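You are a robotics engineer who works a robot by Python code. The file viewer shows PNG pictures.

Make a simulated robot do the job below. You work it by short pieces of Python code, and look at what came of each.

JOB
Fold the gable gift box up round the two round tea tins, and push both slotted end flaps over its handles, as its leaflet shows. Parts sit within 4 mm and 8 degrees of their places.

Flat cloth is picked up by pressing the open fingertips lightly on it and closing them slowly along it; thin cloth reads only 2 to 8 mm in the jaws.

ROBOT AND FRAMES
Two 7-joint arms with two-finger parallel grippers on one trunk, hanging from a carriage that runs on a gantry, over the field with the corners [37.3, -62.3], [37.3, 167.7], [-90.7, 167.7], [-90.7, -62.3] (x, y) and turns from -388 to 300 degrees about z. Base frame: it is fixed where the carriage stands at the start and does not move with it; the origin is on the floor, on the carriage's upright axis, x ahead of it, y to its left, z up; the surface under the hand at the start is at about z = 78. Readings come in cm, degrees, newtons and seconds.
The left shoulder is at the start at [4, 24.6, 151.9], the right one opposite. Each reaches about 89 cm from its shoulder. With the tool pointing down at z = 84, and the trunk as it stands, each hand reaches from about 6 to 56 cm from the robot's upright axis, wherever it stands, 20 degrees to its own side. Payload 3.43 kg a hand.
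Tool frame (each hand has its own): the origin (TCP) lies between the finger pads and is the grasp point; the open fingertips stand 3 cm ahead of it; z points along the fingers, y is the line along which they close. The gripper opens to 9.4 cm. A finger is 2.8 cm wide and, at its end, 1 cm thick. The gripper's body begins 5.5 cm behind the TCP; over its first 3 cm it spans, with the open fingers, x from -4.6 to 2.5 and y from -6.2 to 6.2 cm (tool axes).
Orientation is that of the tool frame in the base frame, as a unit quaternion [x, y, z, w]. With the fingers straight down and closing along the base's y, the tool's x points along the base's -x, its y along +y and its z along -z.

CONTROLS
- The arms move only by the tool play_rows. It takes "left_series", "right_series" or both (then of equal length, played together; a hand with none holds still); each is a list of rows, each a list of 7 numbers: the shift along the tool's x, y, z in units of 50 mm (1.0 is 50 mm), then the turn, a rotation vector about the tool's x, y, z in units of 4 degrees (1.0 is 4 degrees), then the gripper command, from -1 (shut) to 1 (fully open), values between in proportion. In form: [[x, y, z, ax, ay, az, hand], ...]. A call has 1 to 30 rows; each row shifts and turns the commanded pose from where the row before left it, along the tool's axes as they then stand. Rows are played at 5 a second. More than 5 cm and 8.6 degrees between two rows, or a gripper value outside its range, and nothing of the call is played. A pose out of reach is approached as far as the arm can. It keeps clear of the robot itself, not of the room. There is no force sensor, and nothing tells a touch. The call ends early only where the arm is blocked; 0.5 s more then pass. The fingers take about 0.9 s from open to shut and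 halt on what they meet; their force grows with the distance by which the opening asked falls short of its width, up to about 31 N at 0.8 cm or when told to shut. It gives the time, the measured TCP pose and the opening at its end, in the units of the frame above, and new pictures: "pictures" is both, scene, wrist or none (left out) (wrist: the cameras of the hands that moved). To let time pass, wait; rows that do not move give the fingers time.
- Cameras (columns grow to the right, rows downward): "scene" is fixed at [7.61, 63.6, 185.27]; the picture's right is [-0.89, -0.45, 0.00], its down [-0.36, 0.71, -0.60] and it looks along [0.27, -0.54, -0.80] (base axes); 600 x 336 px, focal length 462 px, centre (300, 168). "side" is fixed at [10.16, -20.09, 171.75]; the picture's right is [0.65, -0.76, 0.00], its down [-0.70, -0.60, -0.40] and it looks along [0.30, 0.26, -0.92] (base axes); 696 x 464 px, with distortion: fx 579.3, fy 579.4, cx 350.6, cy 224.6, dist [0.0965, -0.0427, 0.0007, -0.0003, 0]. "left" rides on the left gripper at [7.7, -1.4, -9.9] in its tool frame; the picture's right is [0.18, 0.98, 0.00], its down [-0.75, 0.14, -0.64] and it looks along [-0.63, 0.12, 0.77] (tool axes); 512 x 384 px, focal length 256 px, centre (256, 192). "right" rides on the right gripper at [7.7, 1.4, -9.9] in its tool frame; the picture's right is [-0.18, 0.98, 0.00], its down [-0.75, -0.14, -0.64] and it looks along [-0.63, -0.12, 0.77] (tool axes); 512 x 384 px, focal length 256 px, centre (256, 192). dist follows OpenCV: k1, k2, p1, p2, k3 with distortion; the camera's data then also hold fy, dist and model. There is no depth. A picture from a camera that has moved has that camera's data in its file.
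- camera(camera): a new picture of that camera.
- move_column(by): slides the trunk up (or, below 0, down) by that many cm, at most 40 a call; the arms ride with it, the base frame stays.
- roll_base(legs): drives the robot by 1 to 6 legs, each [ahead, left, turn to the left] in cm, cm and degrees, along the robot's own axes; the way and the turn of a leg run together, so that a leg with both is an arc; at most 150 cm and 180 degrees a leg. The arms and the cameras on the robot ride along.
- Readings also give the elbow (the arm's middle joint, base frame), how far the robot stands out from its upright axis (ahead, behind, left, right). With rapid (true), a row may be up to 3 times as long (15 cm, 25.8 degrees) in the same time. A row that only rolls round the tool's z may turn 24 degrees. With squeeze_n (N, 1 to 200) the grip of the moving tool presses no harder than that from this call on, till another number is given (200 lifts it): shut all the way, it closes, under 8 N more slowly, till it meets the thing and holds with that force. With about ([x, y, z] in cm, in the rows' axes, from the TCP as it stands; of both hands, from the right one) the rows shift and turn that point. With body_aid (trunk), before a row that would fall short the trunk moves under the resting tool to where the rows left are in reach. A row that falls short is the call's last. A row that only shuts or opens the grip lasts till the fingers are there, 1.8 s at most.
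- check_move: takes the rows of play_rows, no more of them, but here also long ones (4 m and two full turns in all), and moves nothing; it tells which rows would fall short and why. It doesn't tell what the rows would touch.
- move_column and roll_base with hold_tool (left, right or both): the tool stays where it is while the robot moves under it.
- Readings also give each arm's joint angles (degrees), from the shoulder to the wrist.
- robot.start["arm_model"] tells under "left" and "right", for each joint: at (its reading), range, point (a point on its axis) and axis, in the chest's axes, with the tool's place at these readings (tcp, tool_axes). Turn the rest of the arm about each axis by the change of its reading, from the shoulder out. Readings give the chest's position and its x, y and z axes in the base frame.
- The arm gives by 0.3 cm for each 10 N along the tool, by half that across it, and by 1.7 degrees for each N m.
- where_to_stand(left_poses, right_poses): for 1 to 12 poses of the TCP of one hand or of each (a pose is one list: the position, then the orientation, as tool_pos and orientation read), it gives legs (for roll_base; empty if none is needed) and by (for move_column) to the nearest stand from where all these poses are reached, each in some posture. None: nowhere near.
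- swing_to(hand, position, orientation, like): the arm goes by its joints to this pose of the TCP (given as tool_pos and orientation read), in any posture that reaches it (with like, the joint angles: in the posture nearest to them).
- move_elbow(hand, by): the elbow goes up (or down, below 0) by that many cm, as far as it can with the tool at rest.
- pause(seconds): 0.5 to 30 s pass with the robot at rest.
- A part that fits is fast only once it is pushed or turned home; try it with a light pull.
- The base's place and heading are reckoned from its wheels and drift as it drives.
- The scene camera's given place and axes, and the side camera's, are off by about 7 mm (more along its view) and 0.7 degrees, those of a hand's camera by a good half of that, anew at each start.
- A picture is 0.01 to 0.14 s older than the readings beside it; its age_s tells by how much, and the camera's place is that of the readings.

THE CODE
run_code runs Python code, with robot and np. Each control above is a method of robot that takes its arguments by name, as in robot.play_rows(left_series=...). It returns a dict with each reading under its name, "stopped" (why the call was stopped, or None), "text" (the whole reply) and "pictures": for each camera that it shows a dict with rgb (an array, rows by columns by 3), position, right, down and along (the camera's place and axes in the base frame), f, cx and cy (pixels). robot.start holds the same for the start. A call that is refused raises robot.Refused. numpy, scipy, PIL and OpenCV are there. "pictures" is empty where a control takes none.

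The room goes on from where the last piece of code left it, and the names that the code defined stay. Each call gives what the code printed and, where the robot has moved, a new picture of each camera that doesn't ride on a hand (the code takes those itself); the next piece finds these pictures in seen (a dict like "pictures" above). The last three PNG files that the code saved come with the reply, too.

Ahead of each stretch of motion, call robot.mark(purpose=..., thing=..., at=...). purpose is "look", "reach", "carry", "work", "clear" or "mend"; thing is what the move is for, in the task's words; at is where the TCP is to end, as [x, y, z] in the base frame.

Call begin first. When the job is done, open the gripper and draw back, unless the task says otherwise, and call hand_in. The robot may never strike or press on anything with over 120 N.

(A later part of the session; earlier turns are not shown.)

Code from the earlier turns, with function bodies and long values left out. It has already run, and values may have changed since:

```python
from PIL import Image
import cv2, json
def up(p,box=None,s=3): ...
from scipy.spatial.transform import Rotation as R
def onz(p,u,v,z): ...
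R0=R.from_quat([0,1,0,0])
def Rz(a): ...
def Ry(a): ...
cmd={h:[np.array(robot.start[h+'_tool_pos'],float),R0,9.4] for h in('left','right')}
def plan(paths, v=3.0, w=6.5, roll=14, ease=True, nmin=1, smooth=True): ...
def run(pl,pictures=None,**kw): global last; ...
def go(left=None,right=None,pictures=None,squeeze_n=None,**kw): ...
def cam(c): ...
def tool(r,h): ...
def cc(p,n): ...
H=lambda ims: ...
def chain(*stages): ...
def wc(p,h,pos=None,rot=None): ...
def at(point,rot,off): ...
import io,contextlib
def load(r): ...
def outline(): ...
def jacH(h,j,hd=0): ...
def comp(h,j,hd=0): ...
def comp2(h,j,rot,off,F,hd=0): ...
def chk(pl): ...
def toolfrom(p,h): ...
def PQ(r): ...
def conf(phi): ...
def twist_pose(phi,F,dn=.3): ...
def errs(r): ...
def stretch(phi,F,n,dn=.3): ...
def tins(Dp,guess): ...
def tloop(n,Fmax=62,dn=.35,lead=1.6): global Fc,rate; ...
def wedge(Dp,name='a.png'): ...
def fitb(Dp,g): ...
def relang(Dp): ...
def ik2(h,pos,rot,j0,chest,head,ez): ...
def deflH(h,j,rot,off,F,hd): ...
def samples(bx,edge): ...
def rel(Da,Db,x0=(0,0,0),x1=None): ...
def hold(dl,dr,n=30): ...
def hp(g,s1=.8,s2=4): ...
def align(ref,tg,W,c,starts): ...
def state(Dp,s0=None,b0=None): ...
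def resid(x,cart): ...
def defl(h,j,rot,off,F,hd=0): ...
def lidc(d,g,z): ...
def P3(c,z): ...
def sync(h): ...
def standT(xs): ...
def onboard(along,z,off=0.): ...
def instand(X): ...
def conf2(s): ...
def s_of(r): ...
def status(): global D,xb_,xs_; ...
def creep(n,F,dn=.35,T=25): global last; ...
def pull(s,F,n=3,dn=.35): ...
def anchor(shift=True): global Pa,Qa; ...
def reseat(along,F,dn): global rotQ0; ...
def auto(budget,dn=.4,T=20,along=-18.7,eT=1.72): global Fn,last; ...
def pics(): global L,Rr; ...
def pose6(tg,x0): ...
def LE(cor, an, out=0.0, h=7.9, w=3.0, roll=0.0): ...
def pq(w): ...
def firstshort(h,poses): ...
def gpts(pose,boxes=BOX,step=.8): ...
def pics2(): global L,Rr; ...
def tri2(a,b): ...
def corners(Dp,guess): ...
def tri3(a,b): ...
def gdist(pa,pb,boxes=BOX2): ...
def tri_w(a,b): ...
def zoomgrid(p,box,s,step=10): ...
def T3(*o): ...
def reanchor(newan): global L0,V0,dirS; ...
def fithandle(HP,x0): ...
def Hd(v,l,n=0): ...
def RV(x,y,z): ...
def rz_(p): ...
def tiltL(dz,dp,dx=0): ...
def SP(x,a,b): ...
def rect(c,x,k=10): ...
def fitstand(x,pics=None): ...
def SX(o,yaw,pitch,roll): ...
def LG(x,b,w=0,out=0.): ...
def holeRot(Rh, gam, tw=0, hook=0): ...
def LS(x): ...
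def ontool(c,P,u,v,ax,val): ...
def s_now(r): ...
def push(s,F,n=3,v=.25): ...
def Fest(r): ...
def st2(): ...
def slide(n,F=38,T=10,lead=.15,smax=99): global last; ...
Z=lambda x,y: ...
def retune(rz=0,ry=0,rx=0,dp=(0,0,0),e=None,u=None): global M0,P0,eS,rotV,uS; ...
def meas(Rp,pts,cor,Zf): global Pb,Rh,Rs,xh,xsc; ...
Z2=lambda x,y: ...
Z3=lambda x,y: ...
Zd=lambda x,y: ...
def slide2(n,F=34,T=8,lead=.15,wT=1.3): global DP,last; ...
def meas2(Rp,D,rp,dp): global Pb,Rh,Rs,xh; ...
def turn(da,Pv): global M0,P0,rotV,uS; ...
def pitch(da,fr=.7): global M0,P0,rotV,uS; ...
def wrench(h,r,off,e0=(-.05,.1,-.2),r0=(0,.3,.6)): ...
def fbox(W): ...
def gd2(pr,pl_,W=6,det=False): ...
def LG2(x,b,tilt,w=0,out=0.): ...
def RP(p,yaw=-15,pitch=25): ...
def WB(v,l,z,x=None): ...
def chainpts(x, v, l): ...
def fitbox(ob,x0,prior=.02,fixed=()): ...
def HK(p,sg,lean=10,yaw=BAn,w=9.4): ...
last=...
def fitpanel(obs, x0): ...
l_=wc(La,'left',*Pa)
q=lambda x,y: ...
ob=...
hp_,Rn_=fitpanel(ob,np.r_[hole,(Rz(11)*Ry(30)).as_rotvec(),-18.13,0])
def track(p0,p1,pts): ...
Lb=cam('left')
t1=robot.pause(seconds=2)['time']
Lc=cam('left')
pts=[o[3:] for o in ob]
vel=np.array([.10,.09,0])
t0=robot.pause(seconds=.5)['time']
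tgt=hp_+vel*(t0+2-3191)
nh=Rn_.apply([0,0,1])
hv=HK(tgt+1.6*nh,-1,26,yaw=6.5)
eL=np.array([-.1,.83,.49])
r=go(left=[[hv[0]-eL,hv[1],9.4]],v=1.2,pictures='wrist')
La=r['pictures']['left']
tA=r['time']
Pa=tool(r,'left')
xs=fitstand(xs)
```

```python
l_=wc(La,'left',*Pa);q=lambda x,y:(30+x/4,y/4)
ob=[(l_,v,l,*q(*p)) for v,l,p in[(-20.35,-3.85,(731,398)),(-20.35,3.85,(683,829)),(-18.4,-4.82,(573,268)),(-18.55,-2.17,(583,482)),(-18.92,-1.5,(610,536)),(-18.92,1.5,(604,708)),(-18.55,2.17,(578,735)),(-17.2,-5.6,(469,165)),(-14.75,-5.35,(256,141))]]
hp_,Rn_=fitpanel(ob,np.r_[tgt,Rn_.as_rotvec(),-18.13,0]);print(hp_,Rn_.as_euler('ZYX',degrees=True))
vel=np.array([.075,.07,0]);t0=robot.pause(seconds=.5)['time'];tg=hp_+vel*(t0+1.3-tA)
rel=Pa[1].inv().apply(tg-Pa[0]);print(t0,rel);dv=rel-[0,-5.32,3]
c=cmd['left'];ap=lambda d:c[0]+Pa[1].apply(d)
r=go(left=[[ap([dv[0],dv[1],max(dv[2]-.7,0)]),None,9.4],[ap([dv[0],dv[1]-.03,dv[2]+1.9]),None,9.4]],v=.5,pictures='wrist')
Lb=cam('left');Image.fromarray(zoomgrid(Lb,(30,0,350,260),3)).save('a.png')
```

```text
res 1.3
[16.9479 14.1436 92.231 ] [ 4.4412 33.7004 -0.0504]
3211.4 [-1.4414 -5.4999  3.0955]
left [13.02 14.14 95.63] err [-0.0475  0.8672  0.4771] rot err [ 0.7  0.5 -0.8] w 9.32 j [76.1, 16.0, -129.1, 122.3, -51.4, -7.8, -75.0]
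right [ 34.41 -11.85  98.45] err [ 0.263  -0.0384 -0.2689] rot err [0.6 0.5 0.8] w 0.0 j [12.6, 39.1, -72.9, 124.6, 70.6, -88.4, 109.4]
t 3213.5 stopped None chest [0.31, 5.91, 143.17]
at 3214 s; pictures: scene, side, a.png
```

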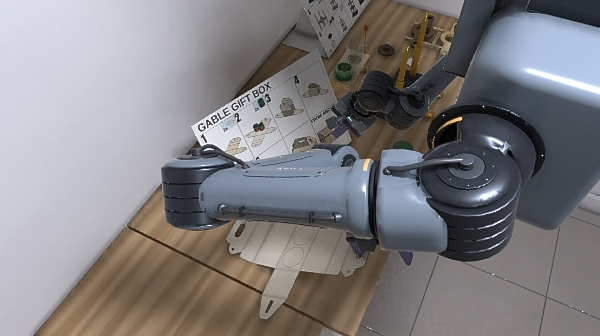

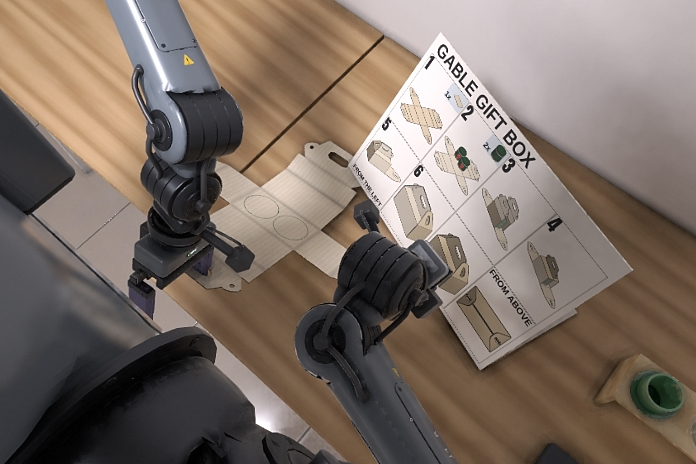

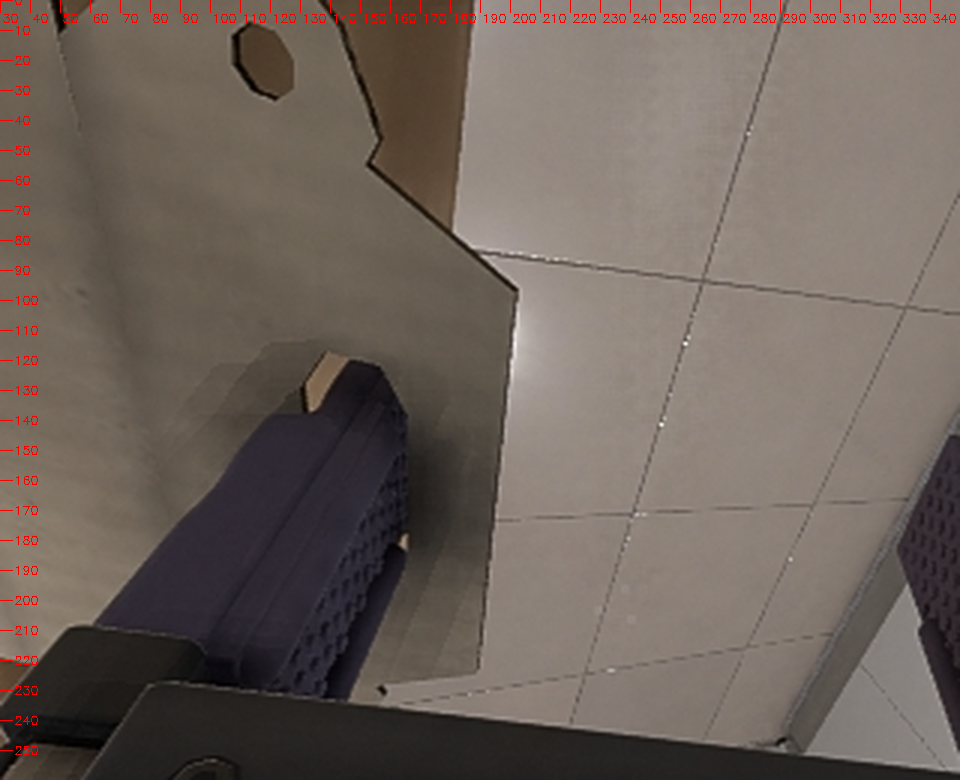

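```python
def HKh(p,lean,yaw): 
    P_=HK(p,-1,lean,yaw);return [P_[0]+P_[1].apply([0,0,1.9])-eL*[1,.8,.8],P_[1],9.4]
robot.mark(purpose='mend',thing='near handle of the box, as an anchor',at=HKh([9.9,13.3,78.8],10,6)[0].round(1).tolist())
r0=RP([35.5,-9.5,86.],-17)
pl=chain(({'left':[HKh([14.4,14.2,88.5],21,6),HKh([11.0,13.8,83],14,6),HKh([9.9,13.3,78.8],10,6)],'right':[[cmd['right'][0]+(r0[0]-cmd['right'][0])*k,r0[1],0] for k in(.33,.66,1)]},dict(v=1.,w=2)))
if chk(pl): run(pl)
xs=fitstand(SX([46.8,13.6,80],-17,1,1));La=cam('left');Image.fromarray(zoomgrid(La,(30,0,350,260),2.5)).save('a.png')
```

```text
19 every row is in reach
left [ 5.03 13.33 80.95] err [0.0897 1.2258 0.528 ] rot err [ 0.8  0.3 -0.9] w 9.32 j [43.9, 13.7, -128.4, 103.5, -49.7, -44.2, -89.1]
right [34.19 -8.98 88.4 ] err [-0.0975  0.1493 -0.3189] rot err [0.5 0.5 0.8] w 0.0 j [-9.0, 20.9, -48.9, 107.4, 49.7, -69.1, 109.4]
t 3217.8 stopped None chest [0.32, 5.92, 143.2]
stand [46.11 14.81 79.64] yaw/pitch/roll [-16.8   2.6  -0.1] med 0.05
at 3218 s; pictures: scene, side, a.png
```

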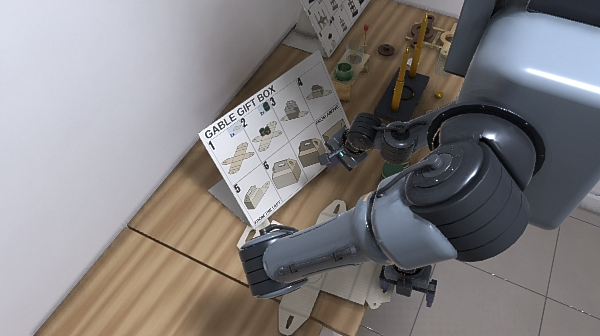

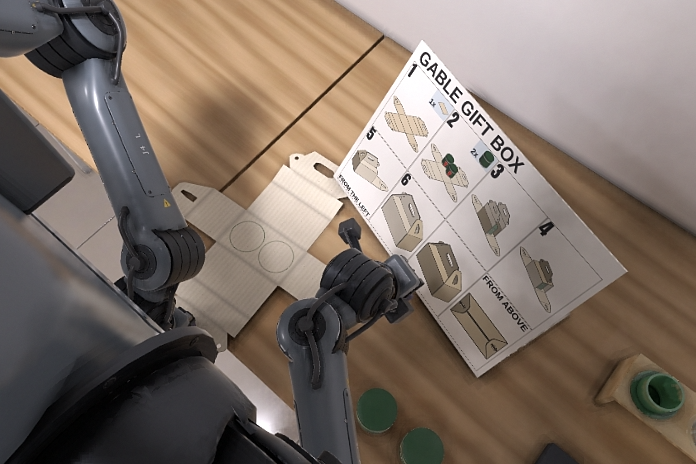

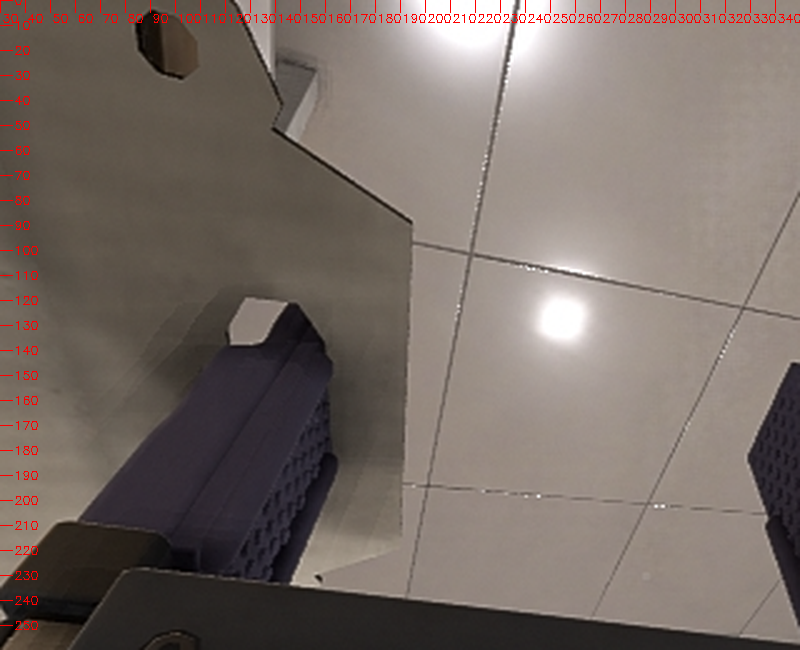

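```python
xs=fitstand(xs);Rs=R.from_rotvec(xs[3:]);yawS=Rs.as_euler('ZYX',degrees=True)[0]
offQ=np.array([0,1.1,2.9]);offH=np.array([0,-4.9,1.0]);rotQ=Rz(-15)*Ry(-25)*Rz(-90)*R0
Q0=SP(xs,21,.7);Q0[2]=79.9;pl_,ql=tool(last,'left');Hp=pl_+ql.apply(offH);uQ=(Q0-Hp)*[1,1,0];uQ/=np.linalg.norm(uQ);print(Q0,Hp,uQ)
LH=[cmd['left'][0].copy(),cmd['left'][1]];eH=errs(last)[0]
nS=Rs.apply([1,0,0])*[1,1,0]
robot.mark(purpose='mend',thing='leaflet stand that holds the far handle fast',at=at(Q0+7*uQ,rotQ,offQ).round(1).tolist())
pl=chain(({'right':[[at(Q0-1.6*nS+[0,0,2.5],rotQ,offQ),rotQ,0],[at(Q0-.8*nS+[0,0,.25],rotQ,offQ),rotQ,0]]},dict(v=1.5)))
if chk(pl): run(pl)
def sQ(r):
    p,q=tool(r,'right');pl_,ql=tool(r,'left');return float((p+q.apply(offQ)-Q0)@uQ-(pl_+ql.apply(offH)-Hp)@uQ)
def FQ(r):
    p,q=tool(r,'right');d=(cmd['right'][0]+cmd['right'][1].apply(offQ))-(p+q.apply(offQ));return -10*(d@uQ)/(defl('right',r['right_joint angles'],rotQ,offQ,-10*uQ)[1]@uQ)
def pushQ(s,F,n=3,v=.3):
    dl=defl('left',last['left_joint angles'],LH[1],offH,F*uQ);dr=defl('right',last['right_joint angles'],rotQ,offQ,-F*uQ+[0,0,.3*F])
    a=[LH[0]-dl[0],R.from_rotvec(-np.radians(dl[2]))*LH[1],9.4];b=[at(Q0+s*uQ+[0,0,.25],rotQ,offQ)-dr[0],R.from_rotvec(-np.radians(dr[2]))*rotQ,0]
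    pl=plan({'left':[a],'right':[b]},v=v,w=1.,nmin=n,ease=False)
    with contextlib.redirect_stdout(io.StringIO()) as o: r=run(pl)
    if r['stopped']: print(r['stopped']);sync('left');sync('right')
    return r
def st3():
    e=errs(last);p,q=tool(last,'right');pl_,ql=tool(last,'left')
    print('t %.0f s %.2f F %.0f eL %s eR %s Q %s H %s w %.2f'%(last['time'],sQ(last),FQ(last),(e[0]-eH).round(2),e[1].round(2),(p+q.apply(offQ)).round(1),(pl_+ql.apply(offH)).round(1),last['left_gripper_width']))
print(defl('left',last['left_joint angles'],LH[1],offH,30*uQ)[:3],defl('right',last['right_joint angles'],rotQ,offQ,-30*uQ)[:3])
pushQ(.3,10,n=6);last=robot.pause(seconds=1);st3()
for k in range(3):
    pushQ(sQ(last)+.1,24,n=4);last=robot.pause(seconds=4);st3()
xs=fitstand(xs);D=cam('side');Image.fromarray(zoomgrid(D,(270,130,390,250),6)).save('a.png')
```

```text
stand [46.06 14.81 79.6 ] yaw/pitch/roll [-16.7   2.5  -0.1] med 0.06
[40.3821 -5.4144 79.9   ] [ 9.6552 13.7646 79.0982] [ 0.8483 -0.5295  0.    ]
8 every row is in reach
left [ 5.02 13.3  80.97] err [0.0797 1.1958 0.548 ] rot err [ 0.8  0.3 -0.9] w 9.32 j [43.9, 13.8, -128.3, 103.5, -49.7, -44.2, -89.1]
right [37.4  -4.39 81.91] err [-0.0699  0.2192 -0.4034] rot err [0.2 0.6 0.4] w 0.0 j [-6.1, 9.3, -44.7, 89.0, 39.0, -59.6, 113.1]
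t 3223.3 stopped None chest [0.32, 5.91, 143.2]
(array([ 0.9829, -0.8338, -0.0021]), array([ 1.018 , -0.8761,  0.0752]), array([-1.0877, -1.0711, -0.093 ])) (array([-0.8938,  0.7972, -0.205 ]), array([-0.917 ,  0.8647, -0.246 ]), array([0.0874, 1.0717, 1.7144]))
t 3226 s 1.02 F 7 eL [-0.24 -0.04 -0.08] eR [-0.13  0.26 -0.25] Q [40.8 -5.6 79.9] H [ 9.1 14.  79. ] w 9.36
t 3231 s 2.55 F 11 eL [-0.03 -0.19 -0.01] eR [-0.35  0.25 -0.29] Q [41.6 -6.4 79.8] H [ 8.8 14.3 79.1] w 9.40
t 3237 s 4.34 F 11 eL [-0.2  -0.05  0.13] eR [-0.24  0.37 -0.14] Q [43.  -7.1 80. ] H [ 8.6 14.4 79.2] w 9.35
t 3243 s 6.27 F 4 eL [-0.17 -0.21  0.1 ] eR [-0.05  0.18 -0.16] Q [44.7 -8.3 80. ] H [ 8.7 14.3 79.2] w 9.37
stand [43.4  16.22 82.98] yaw/pitch/roll [-7.8 10.4  2.6] med 2.03
at 3244 s; pictures: scene, side, a.png
```

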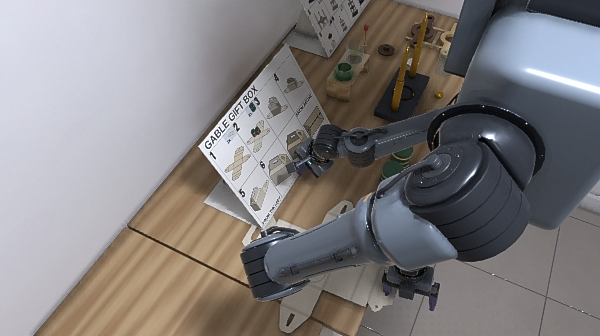

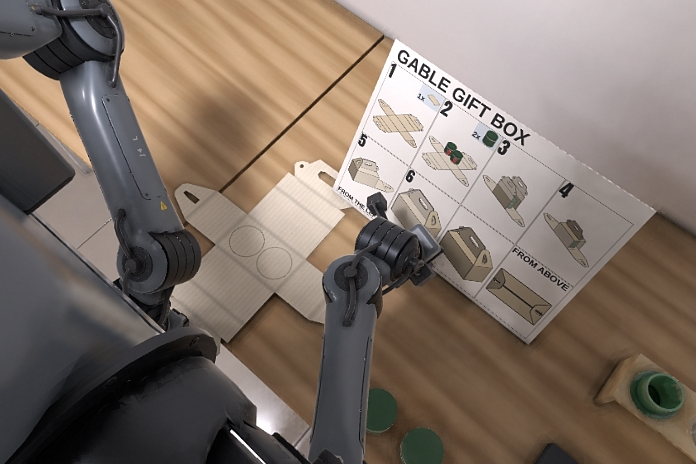

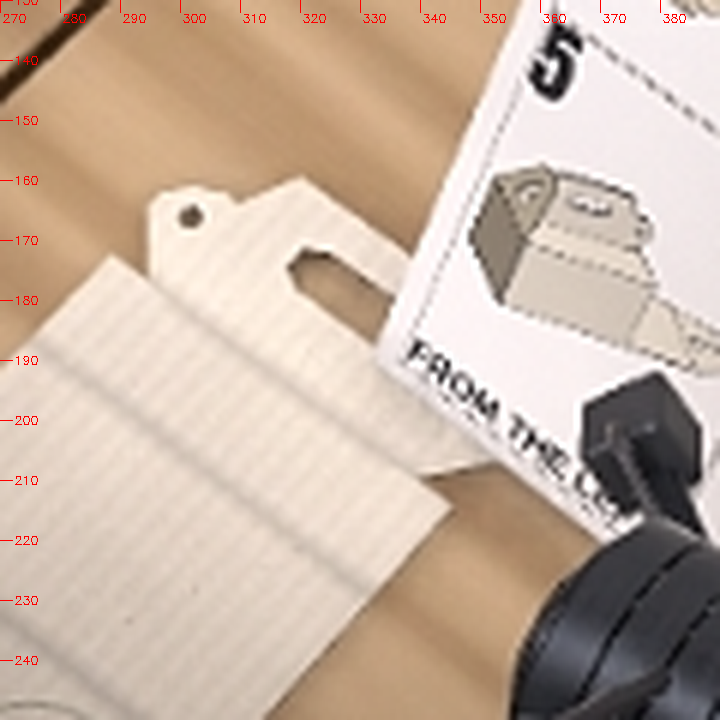

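```python
for y0 in(2,-2,6):
    xs=fitstand(SX([44,13,79.6],y0,2,0))
d_=cc(D,'side');S=cam('scene');Rr=cam('right')
q=lambda x,y:(270+x/6,130+y/6)
for nm,p in(('corner',(376,357)),('earentry',(495,462)),('baseR',(420,476)),('roofR',(454,509)),('roofL',(112,255)),('smallL',(190,216)),('BL',(300,176)),('holeLnear',(288,266))): print(nm,onz(d_,*q(*p),79.2).round(2))
Image.fromarray(H([zoomgrid(S,(225,185,305,265),9),np.array(up(Rr,None,1.8))])).save('a.png')
```

```text
stand [44.13 13.51 78.93] yaw/pitch/roll [-0.8  0.5 -0. ] med 0.04
stand [44.13 13.51 78.93] yaw/pitch/roll [-0.8  0.5 -0. ] med 0.04
stand [43.64 13.08 79.18] yaw/pitch/roll [10.9 -3.1  5.3] med 2.07
corner [44.02 13.21 79.2 ]
earentry [43.7   8.24 79.2 ]
baseR [41.92  9.62 79.2 ]
roofR [41.76  8.16 79.2 ]
roofL [41.41 21.55 79.2 ]
smallL [43.94 20.68 79.2 ]
BL [47.16 19.07 79.2 ]
holeLnear [44.6  17.26 79.2 ]
at 3248 s; pictures: a.png
```

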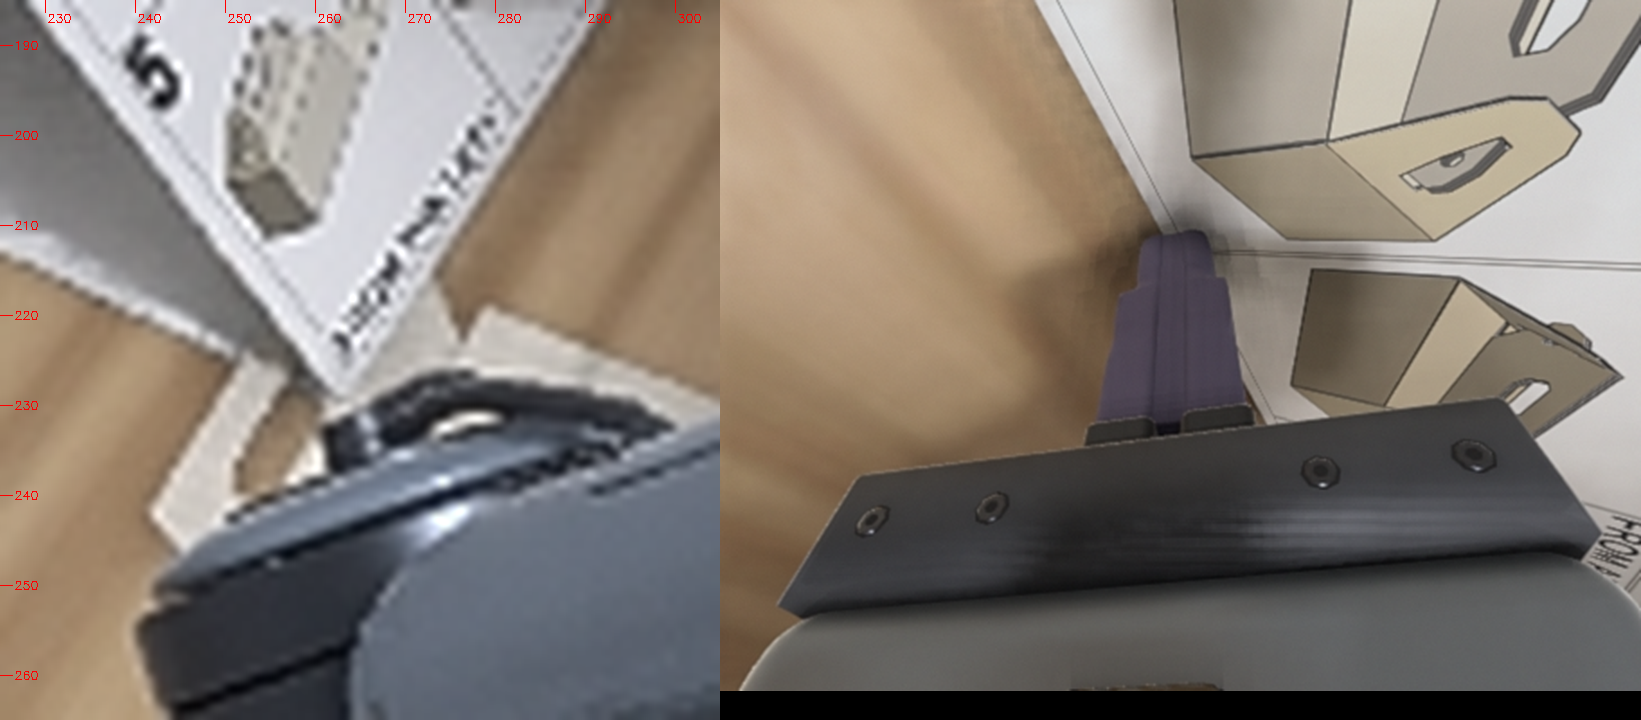

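```python
xs=SX([44.13,13.51,78.93],-.8,.5,0);Rs=R.from_rotvec(xs[3:]);nS=Rs.apply([1,0,0])*[1,1,0]
p,q=tool(last,'right');Qn=p+q.apply(offQ);print('contact in stand',Rs.inv().apply(Qn-xs[:3]))
rotQ=Rz(-2)*Ry(-25)*Rz(-90)*R0;Q0=xs[:3]+Rs.apply([.55,-4.7,1.05]);Hp=np.array([9.4,13.9,79.1]);uQ=(Q0-Hp)*[1,1,0];uQ/=np.linalg.norm(uQ)
robot.mark(purpose='mend',thing='leaflet stand that holds the far handle fast',at=at(Q0+2*uQ,rotQ,offQ).round(1).tolist())
pl=chain(({'right':[[at(Qn-1.6*nS+[0,0,.6],cmd['right'][1],offQ),None,0],[at(Q0-1.8*nS+[0,0,.6],rotQ,offQ),rotQ,0],[at(Q0-.6*nS+[0,0,.35],rotQ,offQ),rotQ,0]]},dict(v=2)))
if chk(pl):
    run(pl);pl_,ql=tool(last,'left');Hp=pl_+ql.apply(offH);LH=[cmd['left'][0].copy(),cmd['left'][1]];eH=errs(last)[0]
    pushQ(0,8,n=5);last=robot.pause(seconds=1);st3()
    for k in range(4):
        pushQ(sQ(last),20 if k==0 else 30,n=4);last=robot.pause(seconds=3);st3()
        if sQ(last)>2.5: break
xs=fitstand(xs);D=cam('side');Rr=cam('right');Image.fromarray(H([zoomgrid(D,(270,130,390,250),6),np.array(up(Rr,None,1.8))])).save('a.png')
```

```text
contact in stand [  0.884  -21.754    1.0419]
12 every row is in reach
left [ 4.03 13.8  81.06] err [-0.1337  1.0381  0.6231] rot err [ 0.7  0.1 -0.7] w 9.32 j [42.7, 14.5, -127.9, 103.8, -51.0, -44.7, -88.6]
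right [41.46  9.08 82.31] err [-0.3424  0.1914 -0.1786] rot err [0.5 1.  0.7] w 0.0 j [5.6, -3.6, -51.9, 71.6, 33.3, -58.4, 112.1]
t 3251.3 stopped None chest [0.31, 5.91, 143.17]
t 3254 s 0.32 F 6 eL [ 0.06  0.12 -0.2 ] eR [-0.16  0.13 -0.15] Q [44.7  8.8 80. ] H [ 8.4 14.5 79. ] w 9.34
t 3258 s 0.49 F 17 eL [ 0.62  0.02 -0.19] eR [-0.55  0.38 -0.03] Q [45.   8.9 80.2] H [ 8.5 14.5 79. ] w 9.40
t 3262 s 0.80 F 23 eL [ 0.96 -0.09 -0.26] eR [-0.71  0.64  0.2 ] Q [45.3  9.  80.4] H [ 8.5 14.5 79. ] w 9.40
t 3266 s 0.76 F 29 eL [ 1.14  0.05 -0.15] eR [-0.88  0.74  0.05] Q [45.4  9.1 80.2] H [ 8.7 14.6 79.1] w 9.41
t 3270 s 0.79 F 26 eL [ 1.14  0.04 -0.15] eR [-0.81  0.74  0.08] Q [45.5  9.1 80.3] H [ 8.7 14.6 79.1] w 9.40
stand [44.11 13.91 78.94] yaw/pitch/roll [-1.1  0.5 -0. ] med 0.04
at 3271 s; pictures: scene, side, a.png
```

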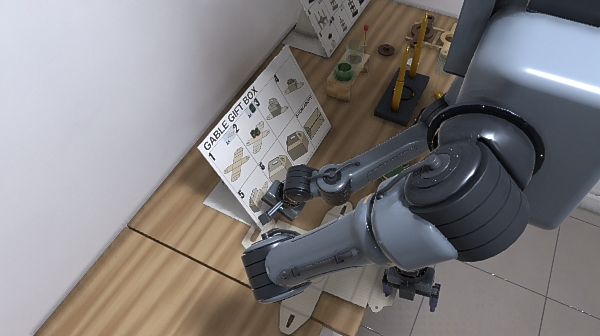

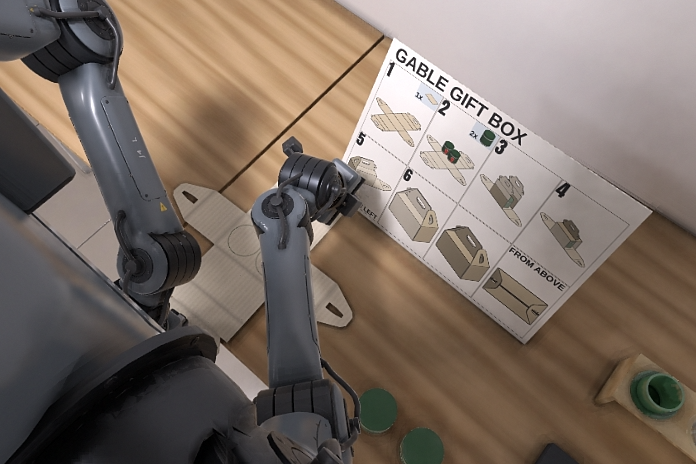

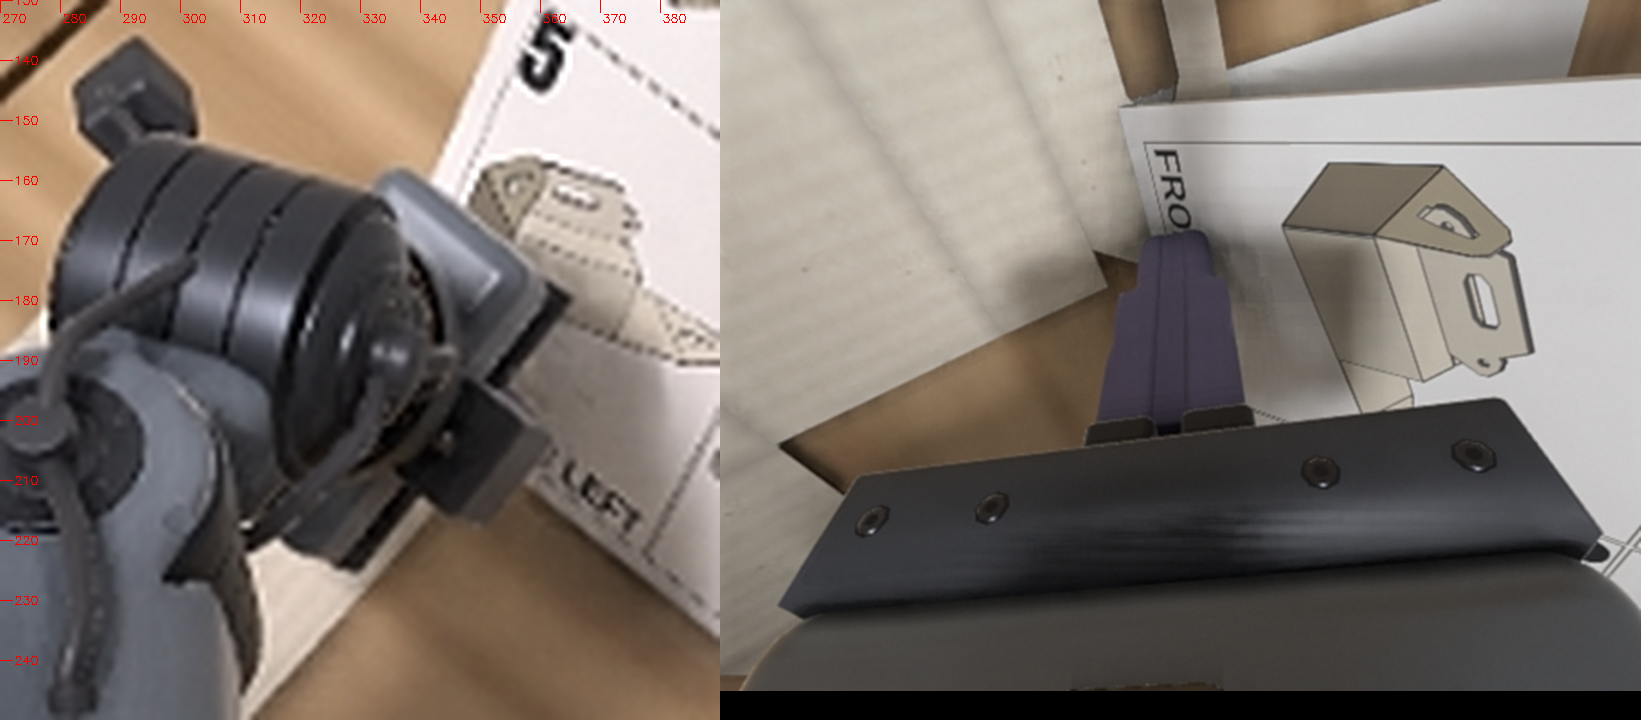

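```python
pushQ(sQ(last),48,n=5);last=robot.pause(seconds=2);st3();ims=[cam('right')]
for k in range(3):
    pushQ(sQ(last)+.05,48,n=2);last=robot.pause(seconds=12);st3()
    if sQ(last)>2.5: break
ims.append(cam('right'));xs=fitstand(xs)
Image.fromarray(H([zoomgrid(i,(190,0,310,170),6) for i in ims])).save('a.png')
```

```text
t 3277 s 1.05 F 42 eL [ 1.57 -0.15 -0.19] eR [-1.33  0.94  0.06] Q [45.5  9.  80.3] H [ 8.5 14.5 79.1] w 9.41
t 3290 s 1.01 F 48 eL [ 1.7  -0.17 -0.11] eR [-1.55  0.76  0.08] Q [45.6  8.8 80.3] H [ 8.6 14.5 79.2] w 9.41
t 3302 s 1.05 F 46 eL [ 1.69 -0.16 -0.11] eR [-1.51  0.72  0.11] Q [45.6  8.8 80.3] H [ 8.6 14.5 79.2] w 9.41
t 3315 s 1.11 F 46 eL [ 1.7  -0.15 -0.11] eR [-1.5   0.58  0.29] Q [45.6  8.6 80.5] H [ 8.6 14.5 79.2] w 9.41
stand [43.97 13.69 78.93] yaw/pitch/roll [ 2.3  0.5 -0. ] med 0.04
at 3315 s; pictures: scene, side, a.png
```

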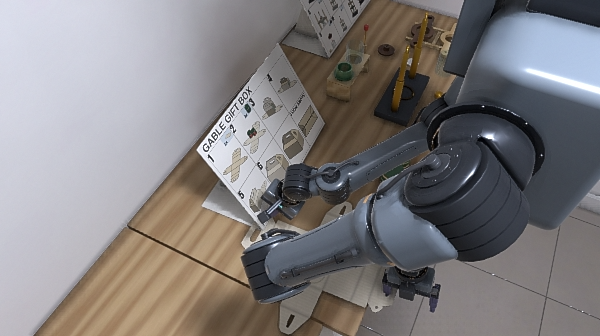

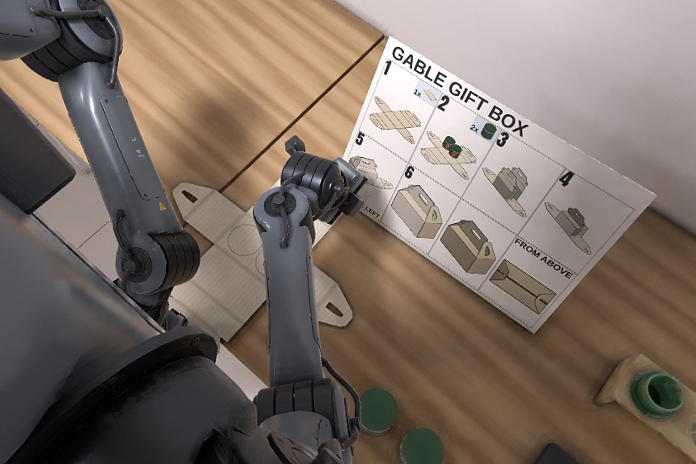

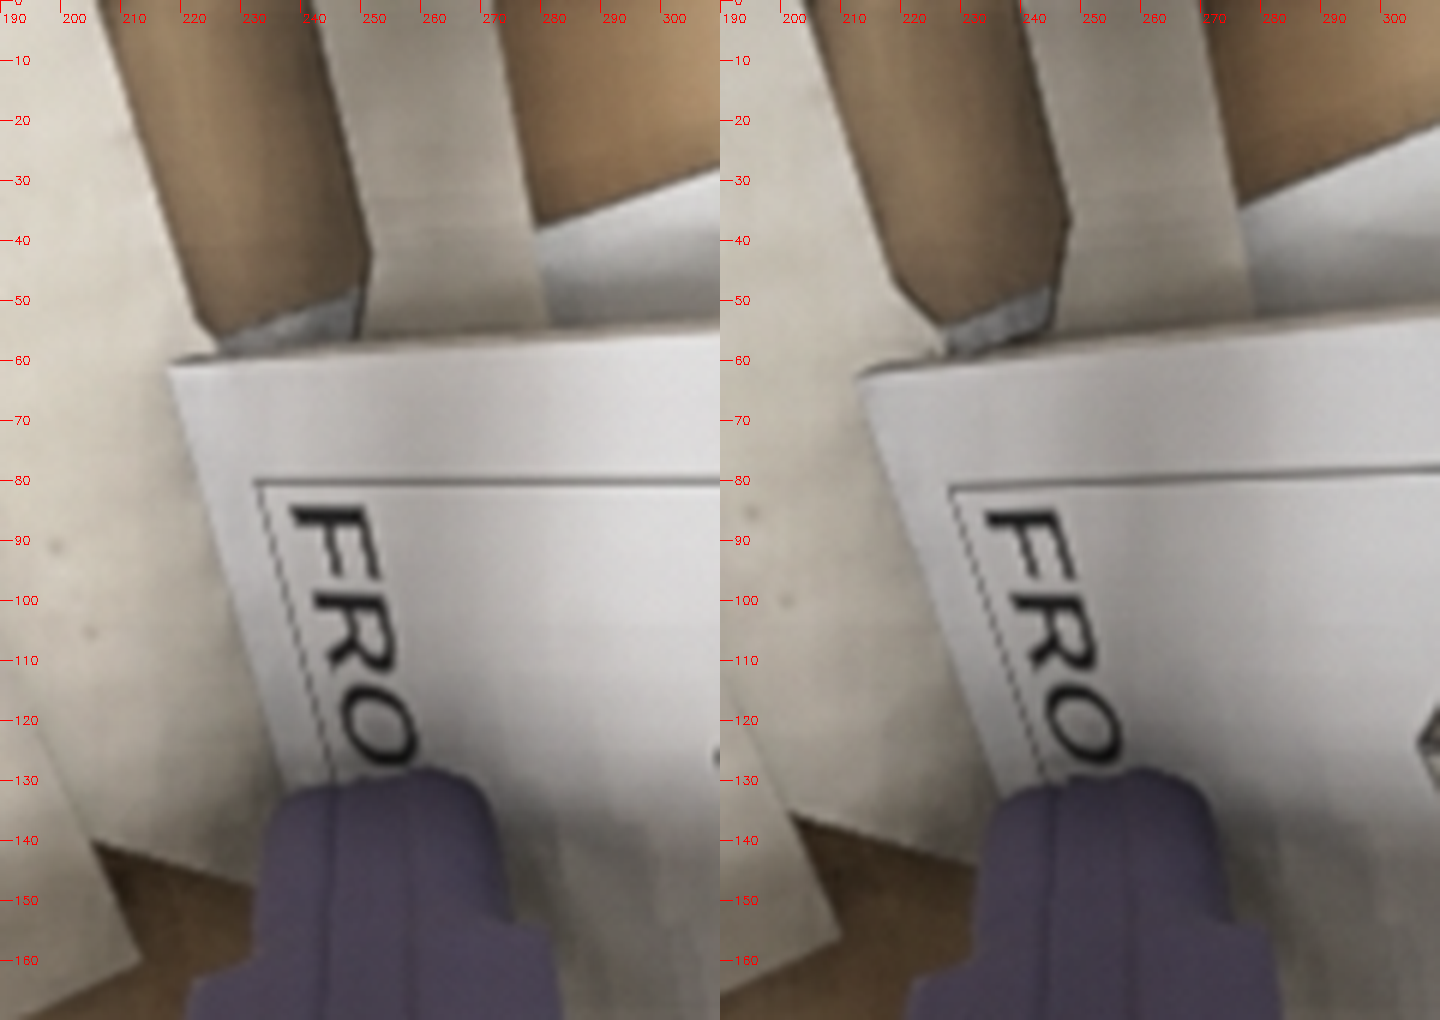

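```python
def swingH(dphi,shift=(0,0,0)):
    global Hp,LH,uQ,Q0
    s=sQ(last);Qc=Q0+s*uQ;Qr=Rz(dphi);sh=np.array(shift,float)
    Hp=Qc+Qr.apply(Hp-Qc)+sh;LH=[Qc+Qr.apply(LH[0]-Qc)+sh,Qr*LH[1]];uQ=Qr.apply(uQ);Q0=Qc-s*uQ+sh
robot.mark(purpose='mend',thing='near handle of the box, as an anchor',at=[5,23,81])
for k in range(6):
    swingH(-2.5,(-.35,0,0));r=pushQ(sQ(last),42,n=12,v=.3)
    if r['stopped']: break
    last=robot.pause(seconds=5);st3()
    if FQ(last)<12: break
ims=[ims[-1],cam('right')];xs=fitstand(SX([42,13.5,78.93],0,.5,0));print(uQ)
Image.fromarray(H([zoomgrid(i,(190,0,310,170),6) for i in ims])).save('a.png')
```

```text
t 3323 s 1.23 F 37 eL [ 1.55 -0.21 -0.12] eR [-1.14  0.82  0.11] Q [45.5  8.9 80.3] H [ 8.5 16.1 79.1] w 9.41
t 3331 s 1.22 F 41 eL [ 1.58 -0.3   0.  ] eR [-1.28  0.94  0.36] Q [45.1  8.9 80.5] H [ 8.5 17.8 79.3] w 9.41
t 3338 s 1.43 F 38 eL [ 1.54 -0.54  0.03] eR [-1.12  1.    0.33] Q [44.9  8.9 80.5] H [ 8.5 19.2 79.3] w 9.41
t 3346 s 1.64 F 39 eL [ 1.63 -0.46  0.05] eR [-1.12  1.12  0.59] Q [44.7  8.9 80.7] H [ 8.6 21.  79.3] w 9.41
t 3354 s 1.54 F 42 eL [ 1.93 -0.49  0.02] eR [-1.19  1.33  0.37] Q [44.5  9.  80.5] H [ 9.1 22.6 79.3] w 9.41
t 3362 s 1.69 F 40 eL [ 1.93 -0.48  0.07] eR [-1.17  1.25  0.51] Q [44.1  8.8 80.6] H [ 9.2 24.2 79.3] w 9.41
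stand [42.69 14.13 78.92] yaw/pitch/roll [-2.7  0.5 -0. ] med 0.05
[ 0.9189 -0.3945  0.    ]
at 3362 s; pictures: scene, side, a.png
```

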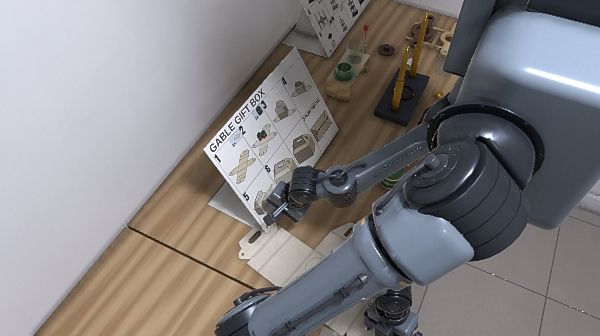

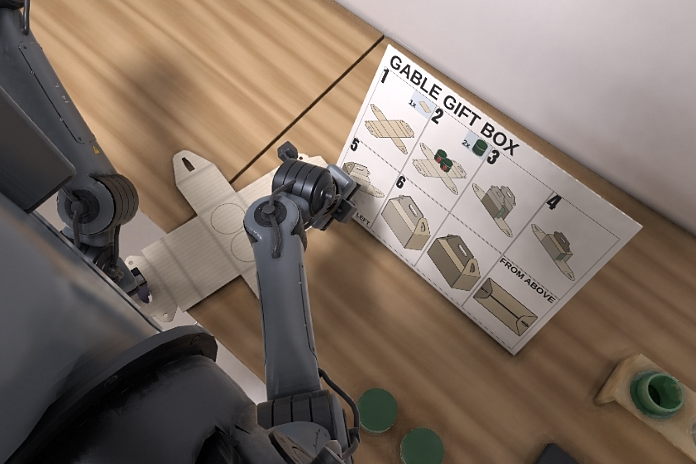

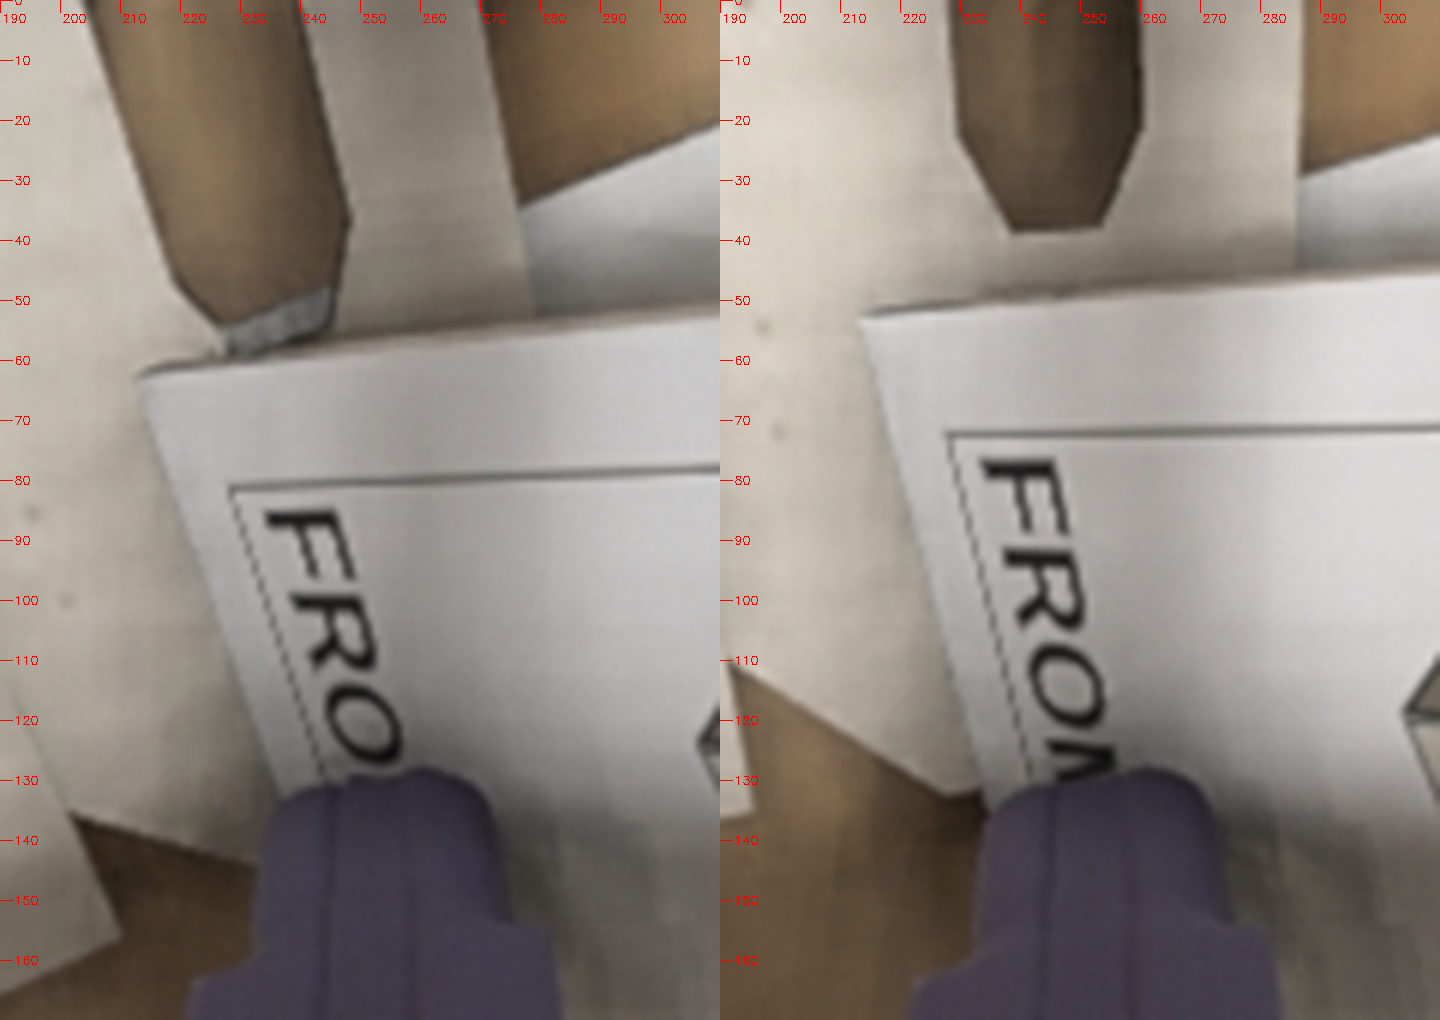

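```python
for k in range(5):
    r=pushQ(sQ(last)+.1,44,n=2)
    if r['stopped']: break
    last=robot.pause(seconds=9);st3()
    if FQ(last)<12 or sQ(last)>4.5: break
ims=[ims[-1],cam('right')];xs=fitstand(xs)
Image.fromarray(H([zoomgrid(i,(170,0,310,170),5) for i in ims])).save('a.png')
```

```text
t 3372 s 1.87 F 45 eL [ 2.03 -0.53  0.05] eR [-1.33  1.34  0.49] Q [44.2  8.8 80.6] H [ 9.2 24.2 79.3] w 9.41
t 3381 s 1.97 F 46 eL [ 2.07 -0.55  0.05] eR [-1.38  1.25  0.3 ] Q [44.3  8.6 80.4] H [ 9.3 24.2 79.3] w 9.41
t 3391 s 1.97 F 48 eL [ 2.09 -0.56  0.05] eR [-1.5   1.19  0.44] Q [44.3  8.5 80.5] H [ 9.3 24.2 79.3] w 9.41
t 3401 s 2.05 F 46 eL [ 2.06 -0.58  0.1 ] eR [-1.45  1.15  0.45] Q [44.4  8.5 80.5] H [ 9.3 24.2 79.4] w 9.41
t 3410 s 2.24 F 44 eL [ 2.06 -0.59  0.1 ] eR [-1.34  1.11  0.53] Q [44.5  8.4 80.6] H [ 9.3 24.2 79.4] w 9.41
stand [42.78 14.01 78.93] yaw/pitch/roll [-1.2  0.5 -0. ] med 0.05
at 3410 s; pictures: scene, side, a.png
```

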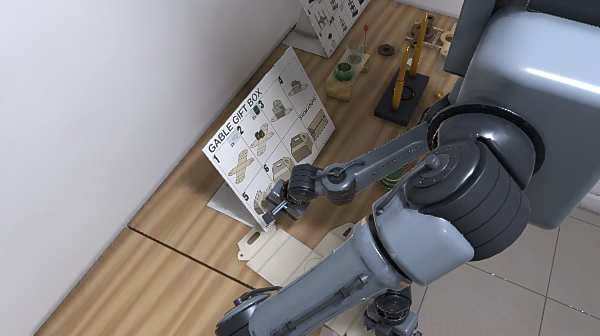

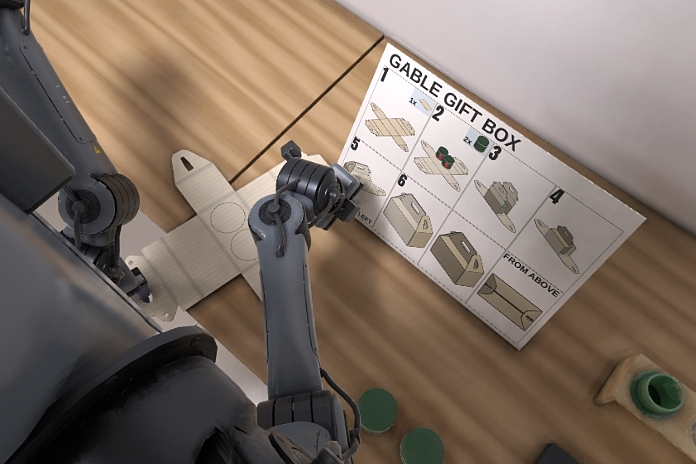

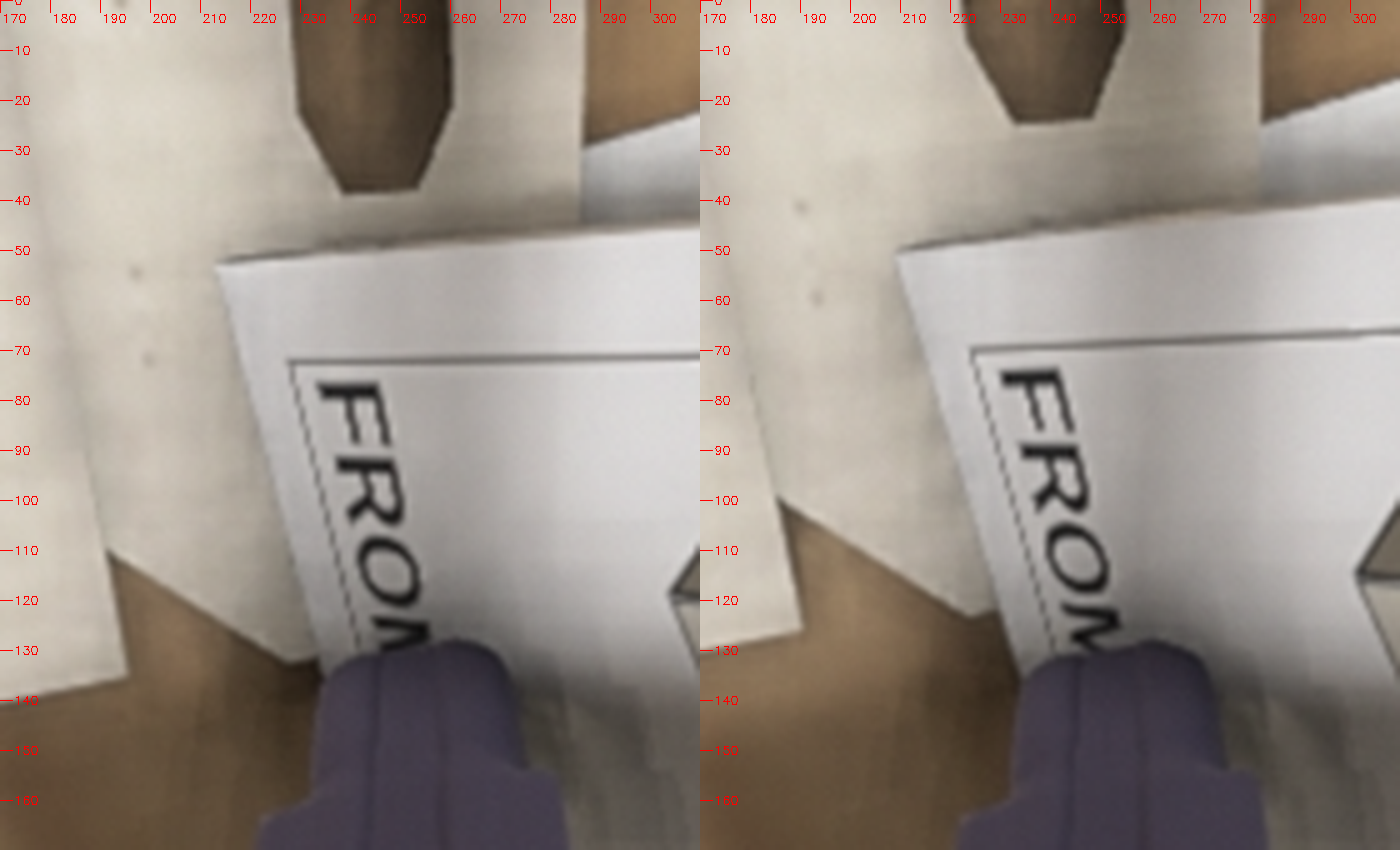

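```python
for k in range(10):
    if k<2: swingH(-2.5,(-.55,0,0))
    r=pushQ(sQ(last)+.1,46,n=12 if k<2 else 2)
    if r['stopped']: break
    last=robot.pause(seconds=9);st3()
    if FQ(last)<12 or sQ(last)>6: break
ims=[ims[-1],cam('right')];xs=fitstand(SX([41.8,13.7,78.93],1,.5,0))
Image.fromarray(H([zoomgrid(i,(170,0,310,170),5) for i in ims])).save('a.png')
```

```text
t 3425 s 2.26 F 47 eL [ 2.26 -0.81  0.14] eR [-1.32  1.48  0.46] Q [44.2  8.6 80.5] H [ 9.5 25.6 79.4] w 9.41
t 3437 s 2.67 F 46 eL [ 2.06 -0.74  0.18] eR [-1.4   1.26  0.55] Q [43.6  8.3 80.6] H [ 9.4 27.3 79.4] w 9.41
t 3447 s 2.77 F 53 eL [ 2.24 -0.69  0.13] eR [-1.62  1.41  0.51] Q [43.7  8.2 80.5] H [ 9.5 27.3 79.4] w 9.41
t 3456 s 2.80 F 53 eL [ 2.25 -0.73  0.13] eR [-1.67  1.37  0.5 ] Q [43.8  8.1 80.5] H [ 9.5 27.3 79.4] w 9.41
t 3466 s 2.88 F 52 eL [ 2.26 -0.72  0.13] eR [-1.66  1.34  0.5 ] Q [43.8  8.1 80.5] H [ 9.6 27.3 79.4] w 9.41
t 3475 s 3.07 F 49 eL [ 2.28 -0.74  0.12] eR [-1.45  1.4   0.51] Q [44.1  8.1 80.5] H [ 9.6 27.3 79.4] w 9.41
t 3485 s 3.00 F 53 eL [ 2.36 -0.79  0.1 ] eR [-1.6   1.46  0.66] Q [44.1  8.1 80.7] H [ 9.7 27.2 79.4] w 9.41
t 3494 s 2.95 F 52 eL [ 2.37 -0.78  0.1 ] eR [-1.65  1.34  0.6 ] Q [44.   8.  80.6] H [ 9.7 27.3 79.4] w 9.41
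t 3504 s 3.03 F 50 eL [ 2.34 -0.75  0.1 ] eR [-1.58  1.27  0.6 ] Q [44.   8.  80.6] H [ 9.6 27.3 79.4] w 9.41
t 3514 s 3.16 F 49 eL [ 2.34 -0.75  0.1 ] eR [-1.49  1.34  0.62] Q [44.2  8.  80.7] H [ 9.6 27.3 79.4] w 9.41
stand [41.96 13.73 78.93] yaw/pitch/roll [5.7 0.5 0. ] med 0.04
at 3514 s; pictures: scene, side, a.png
```

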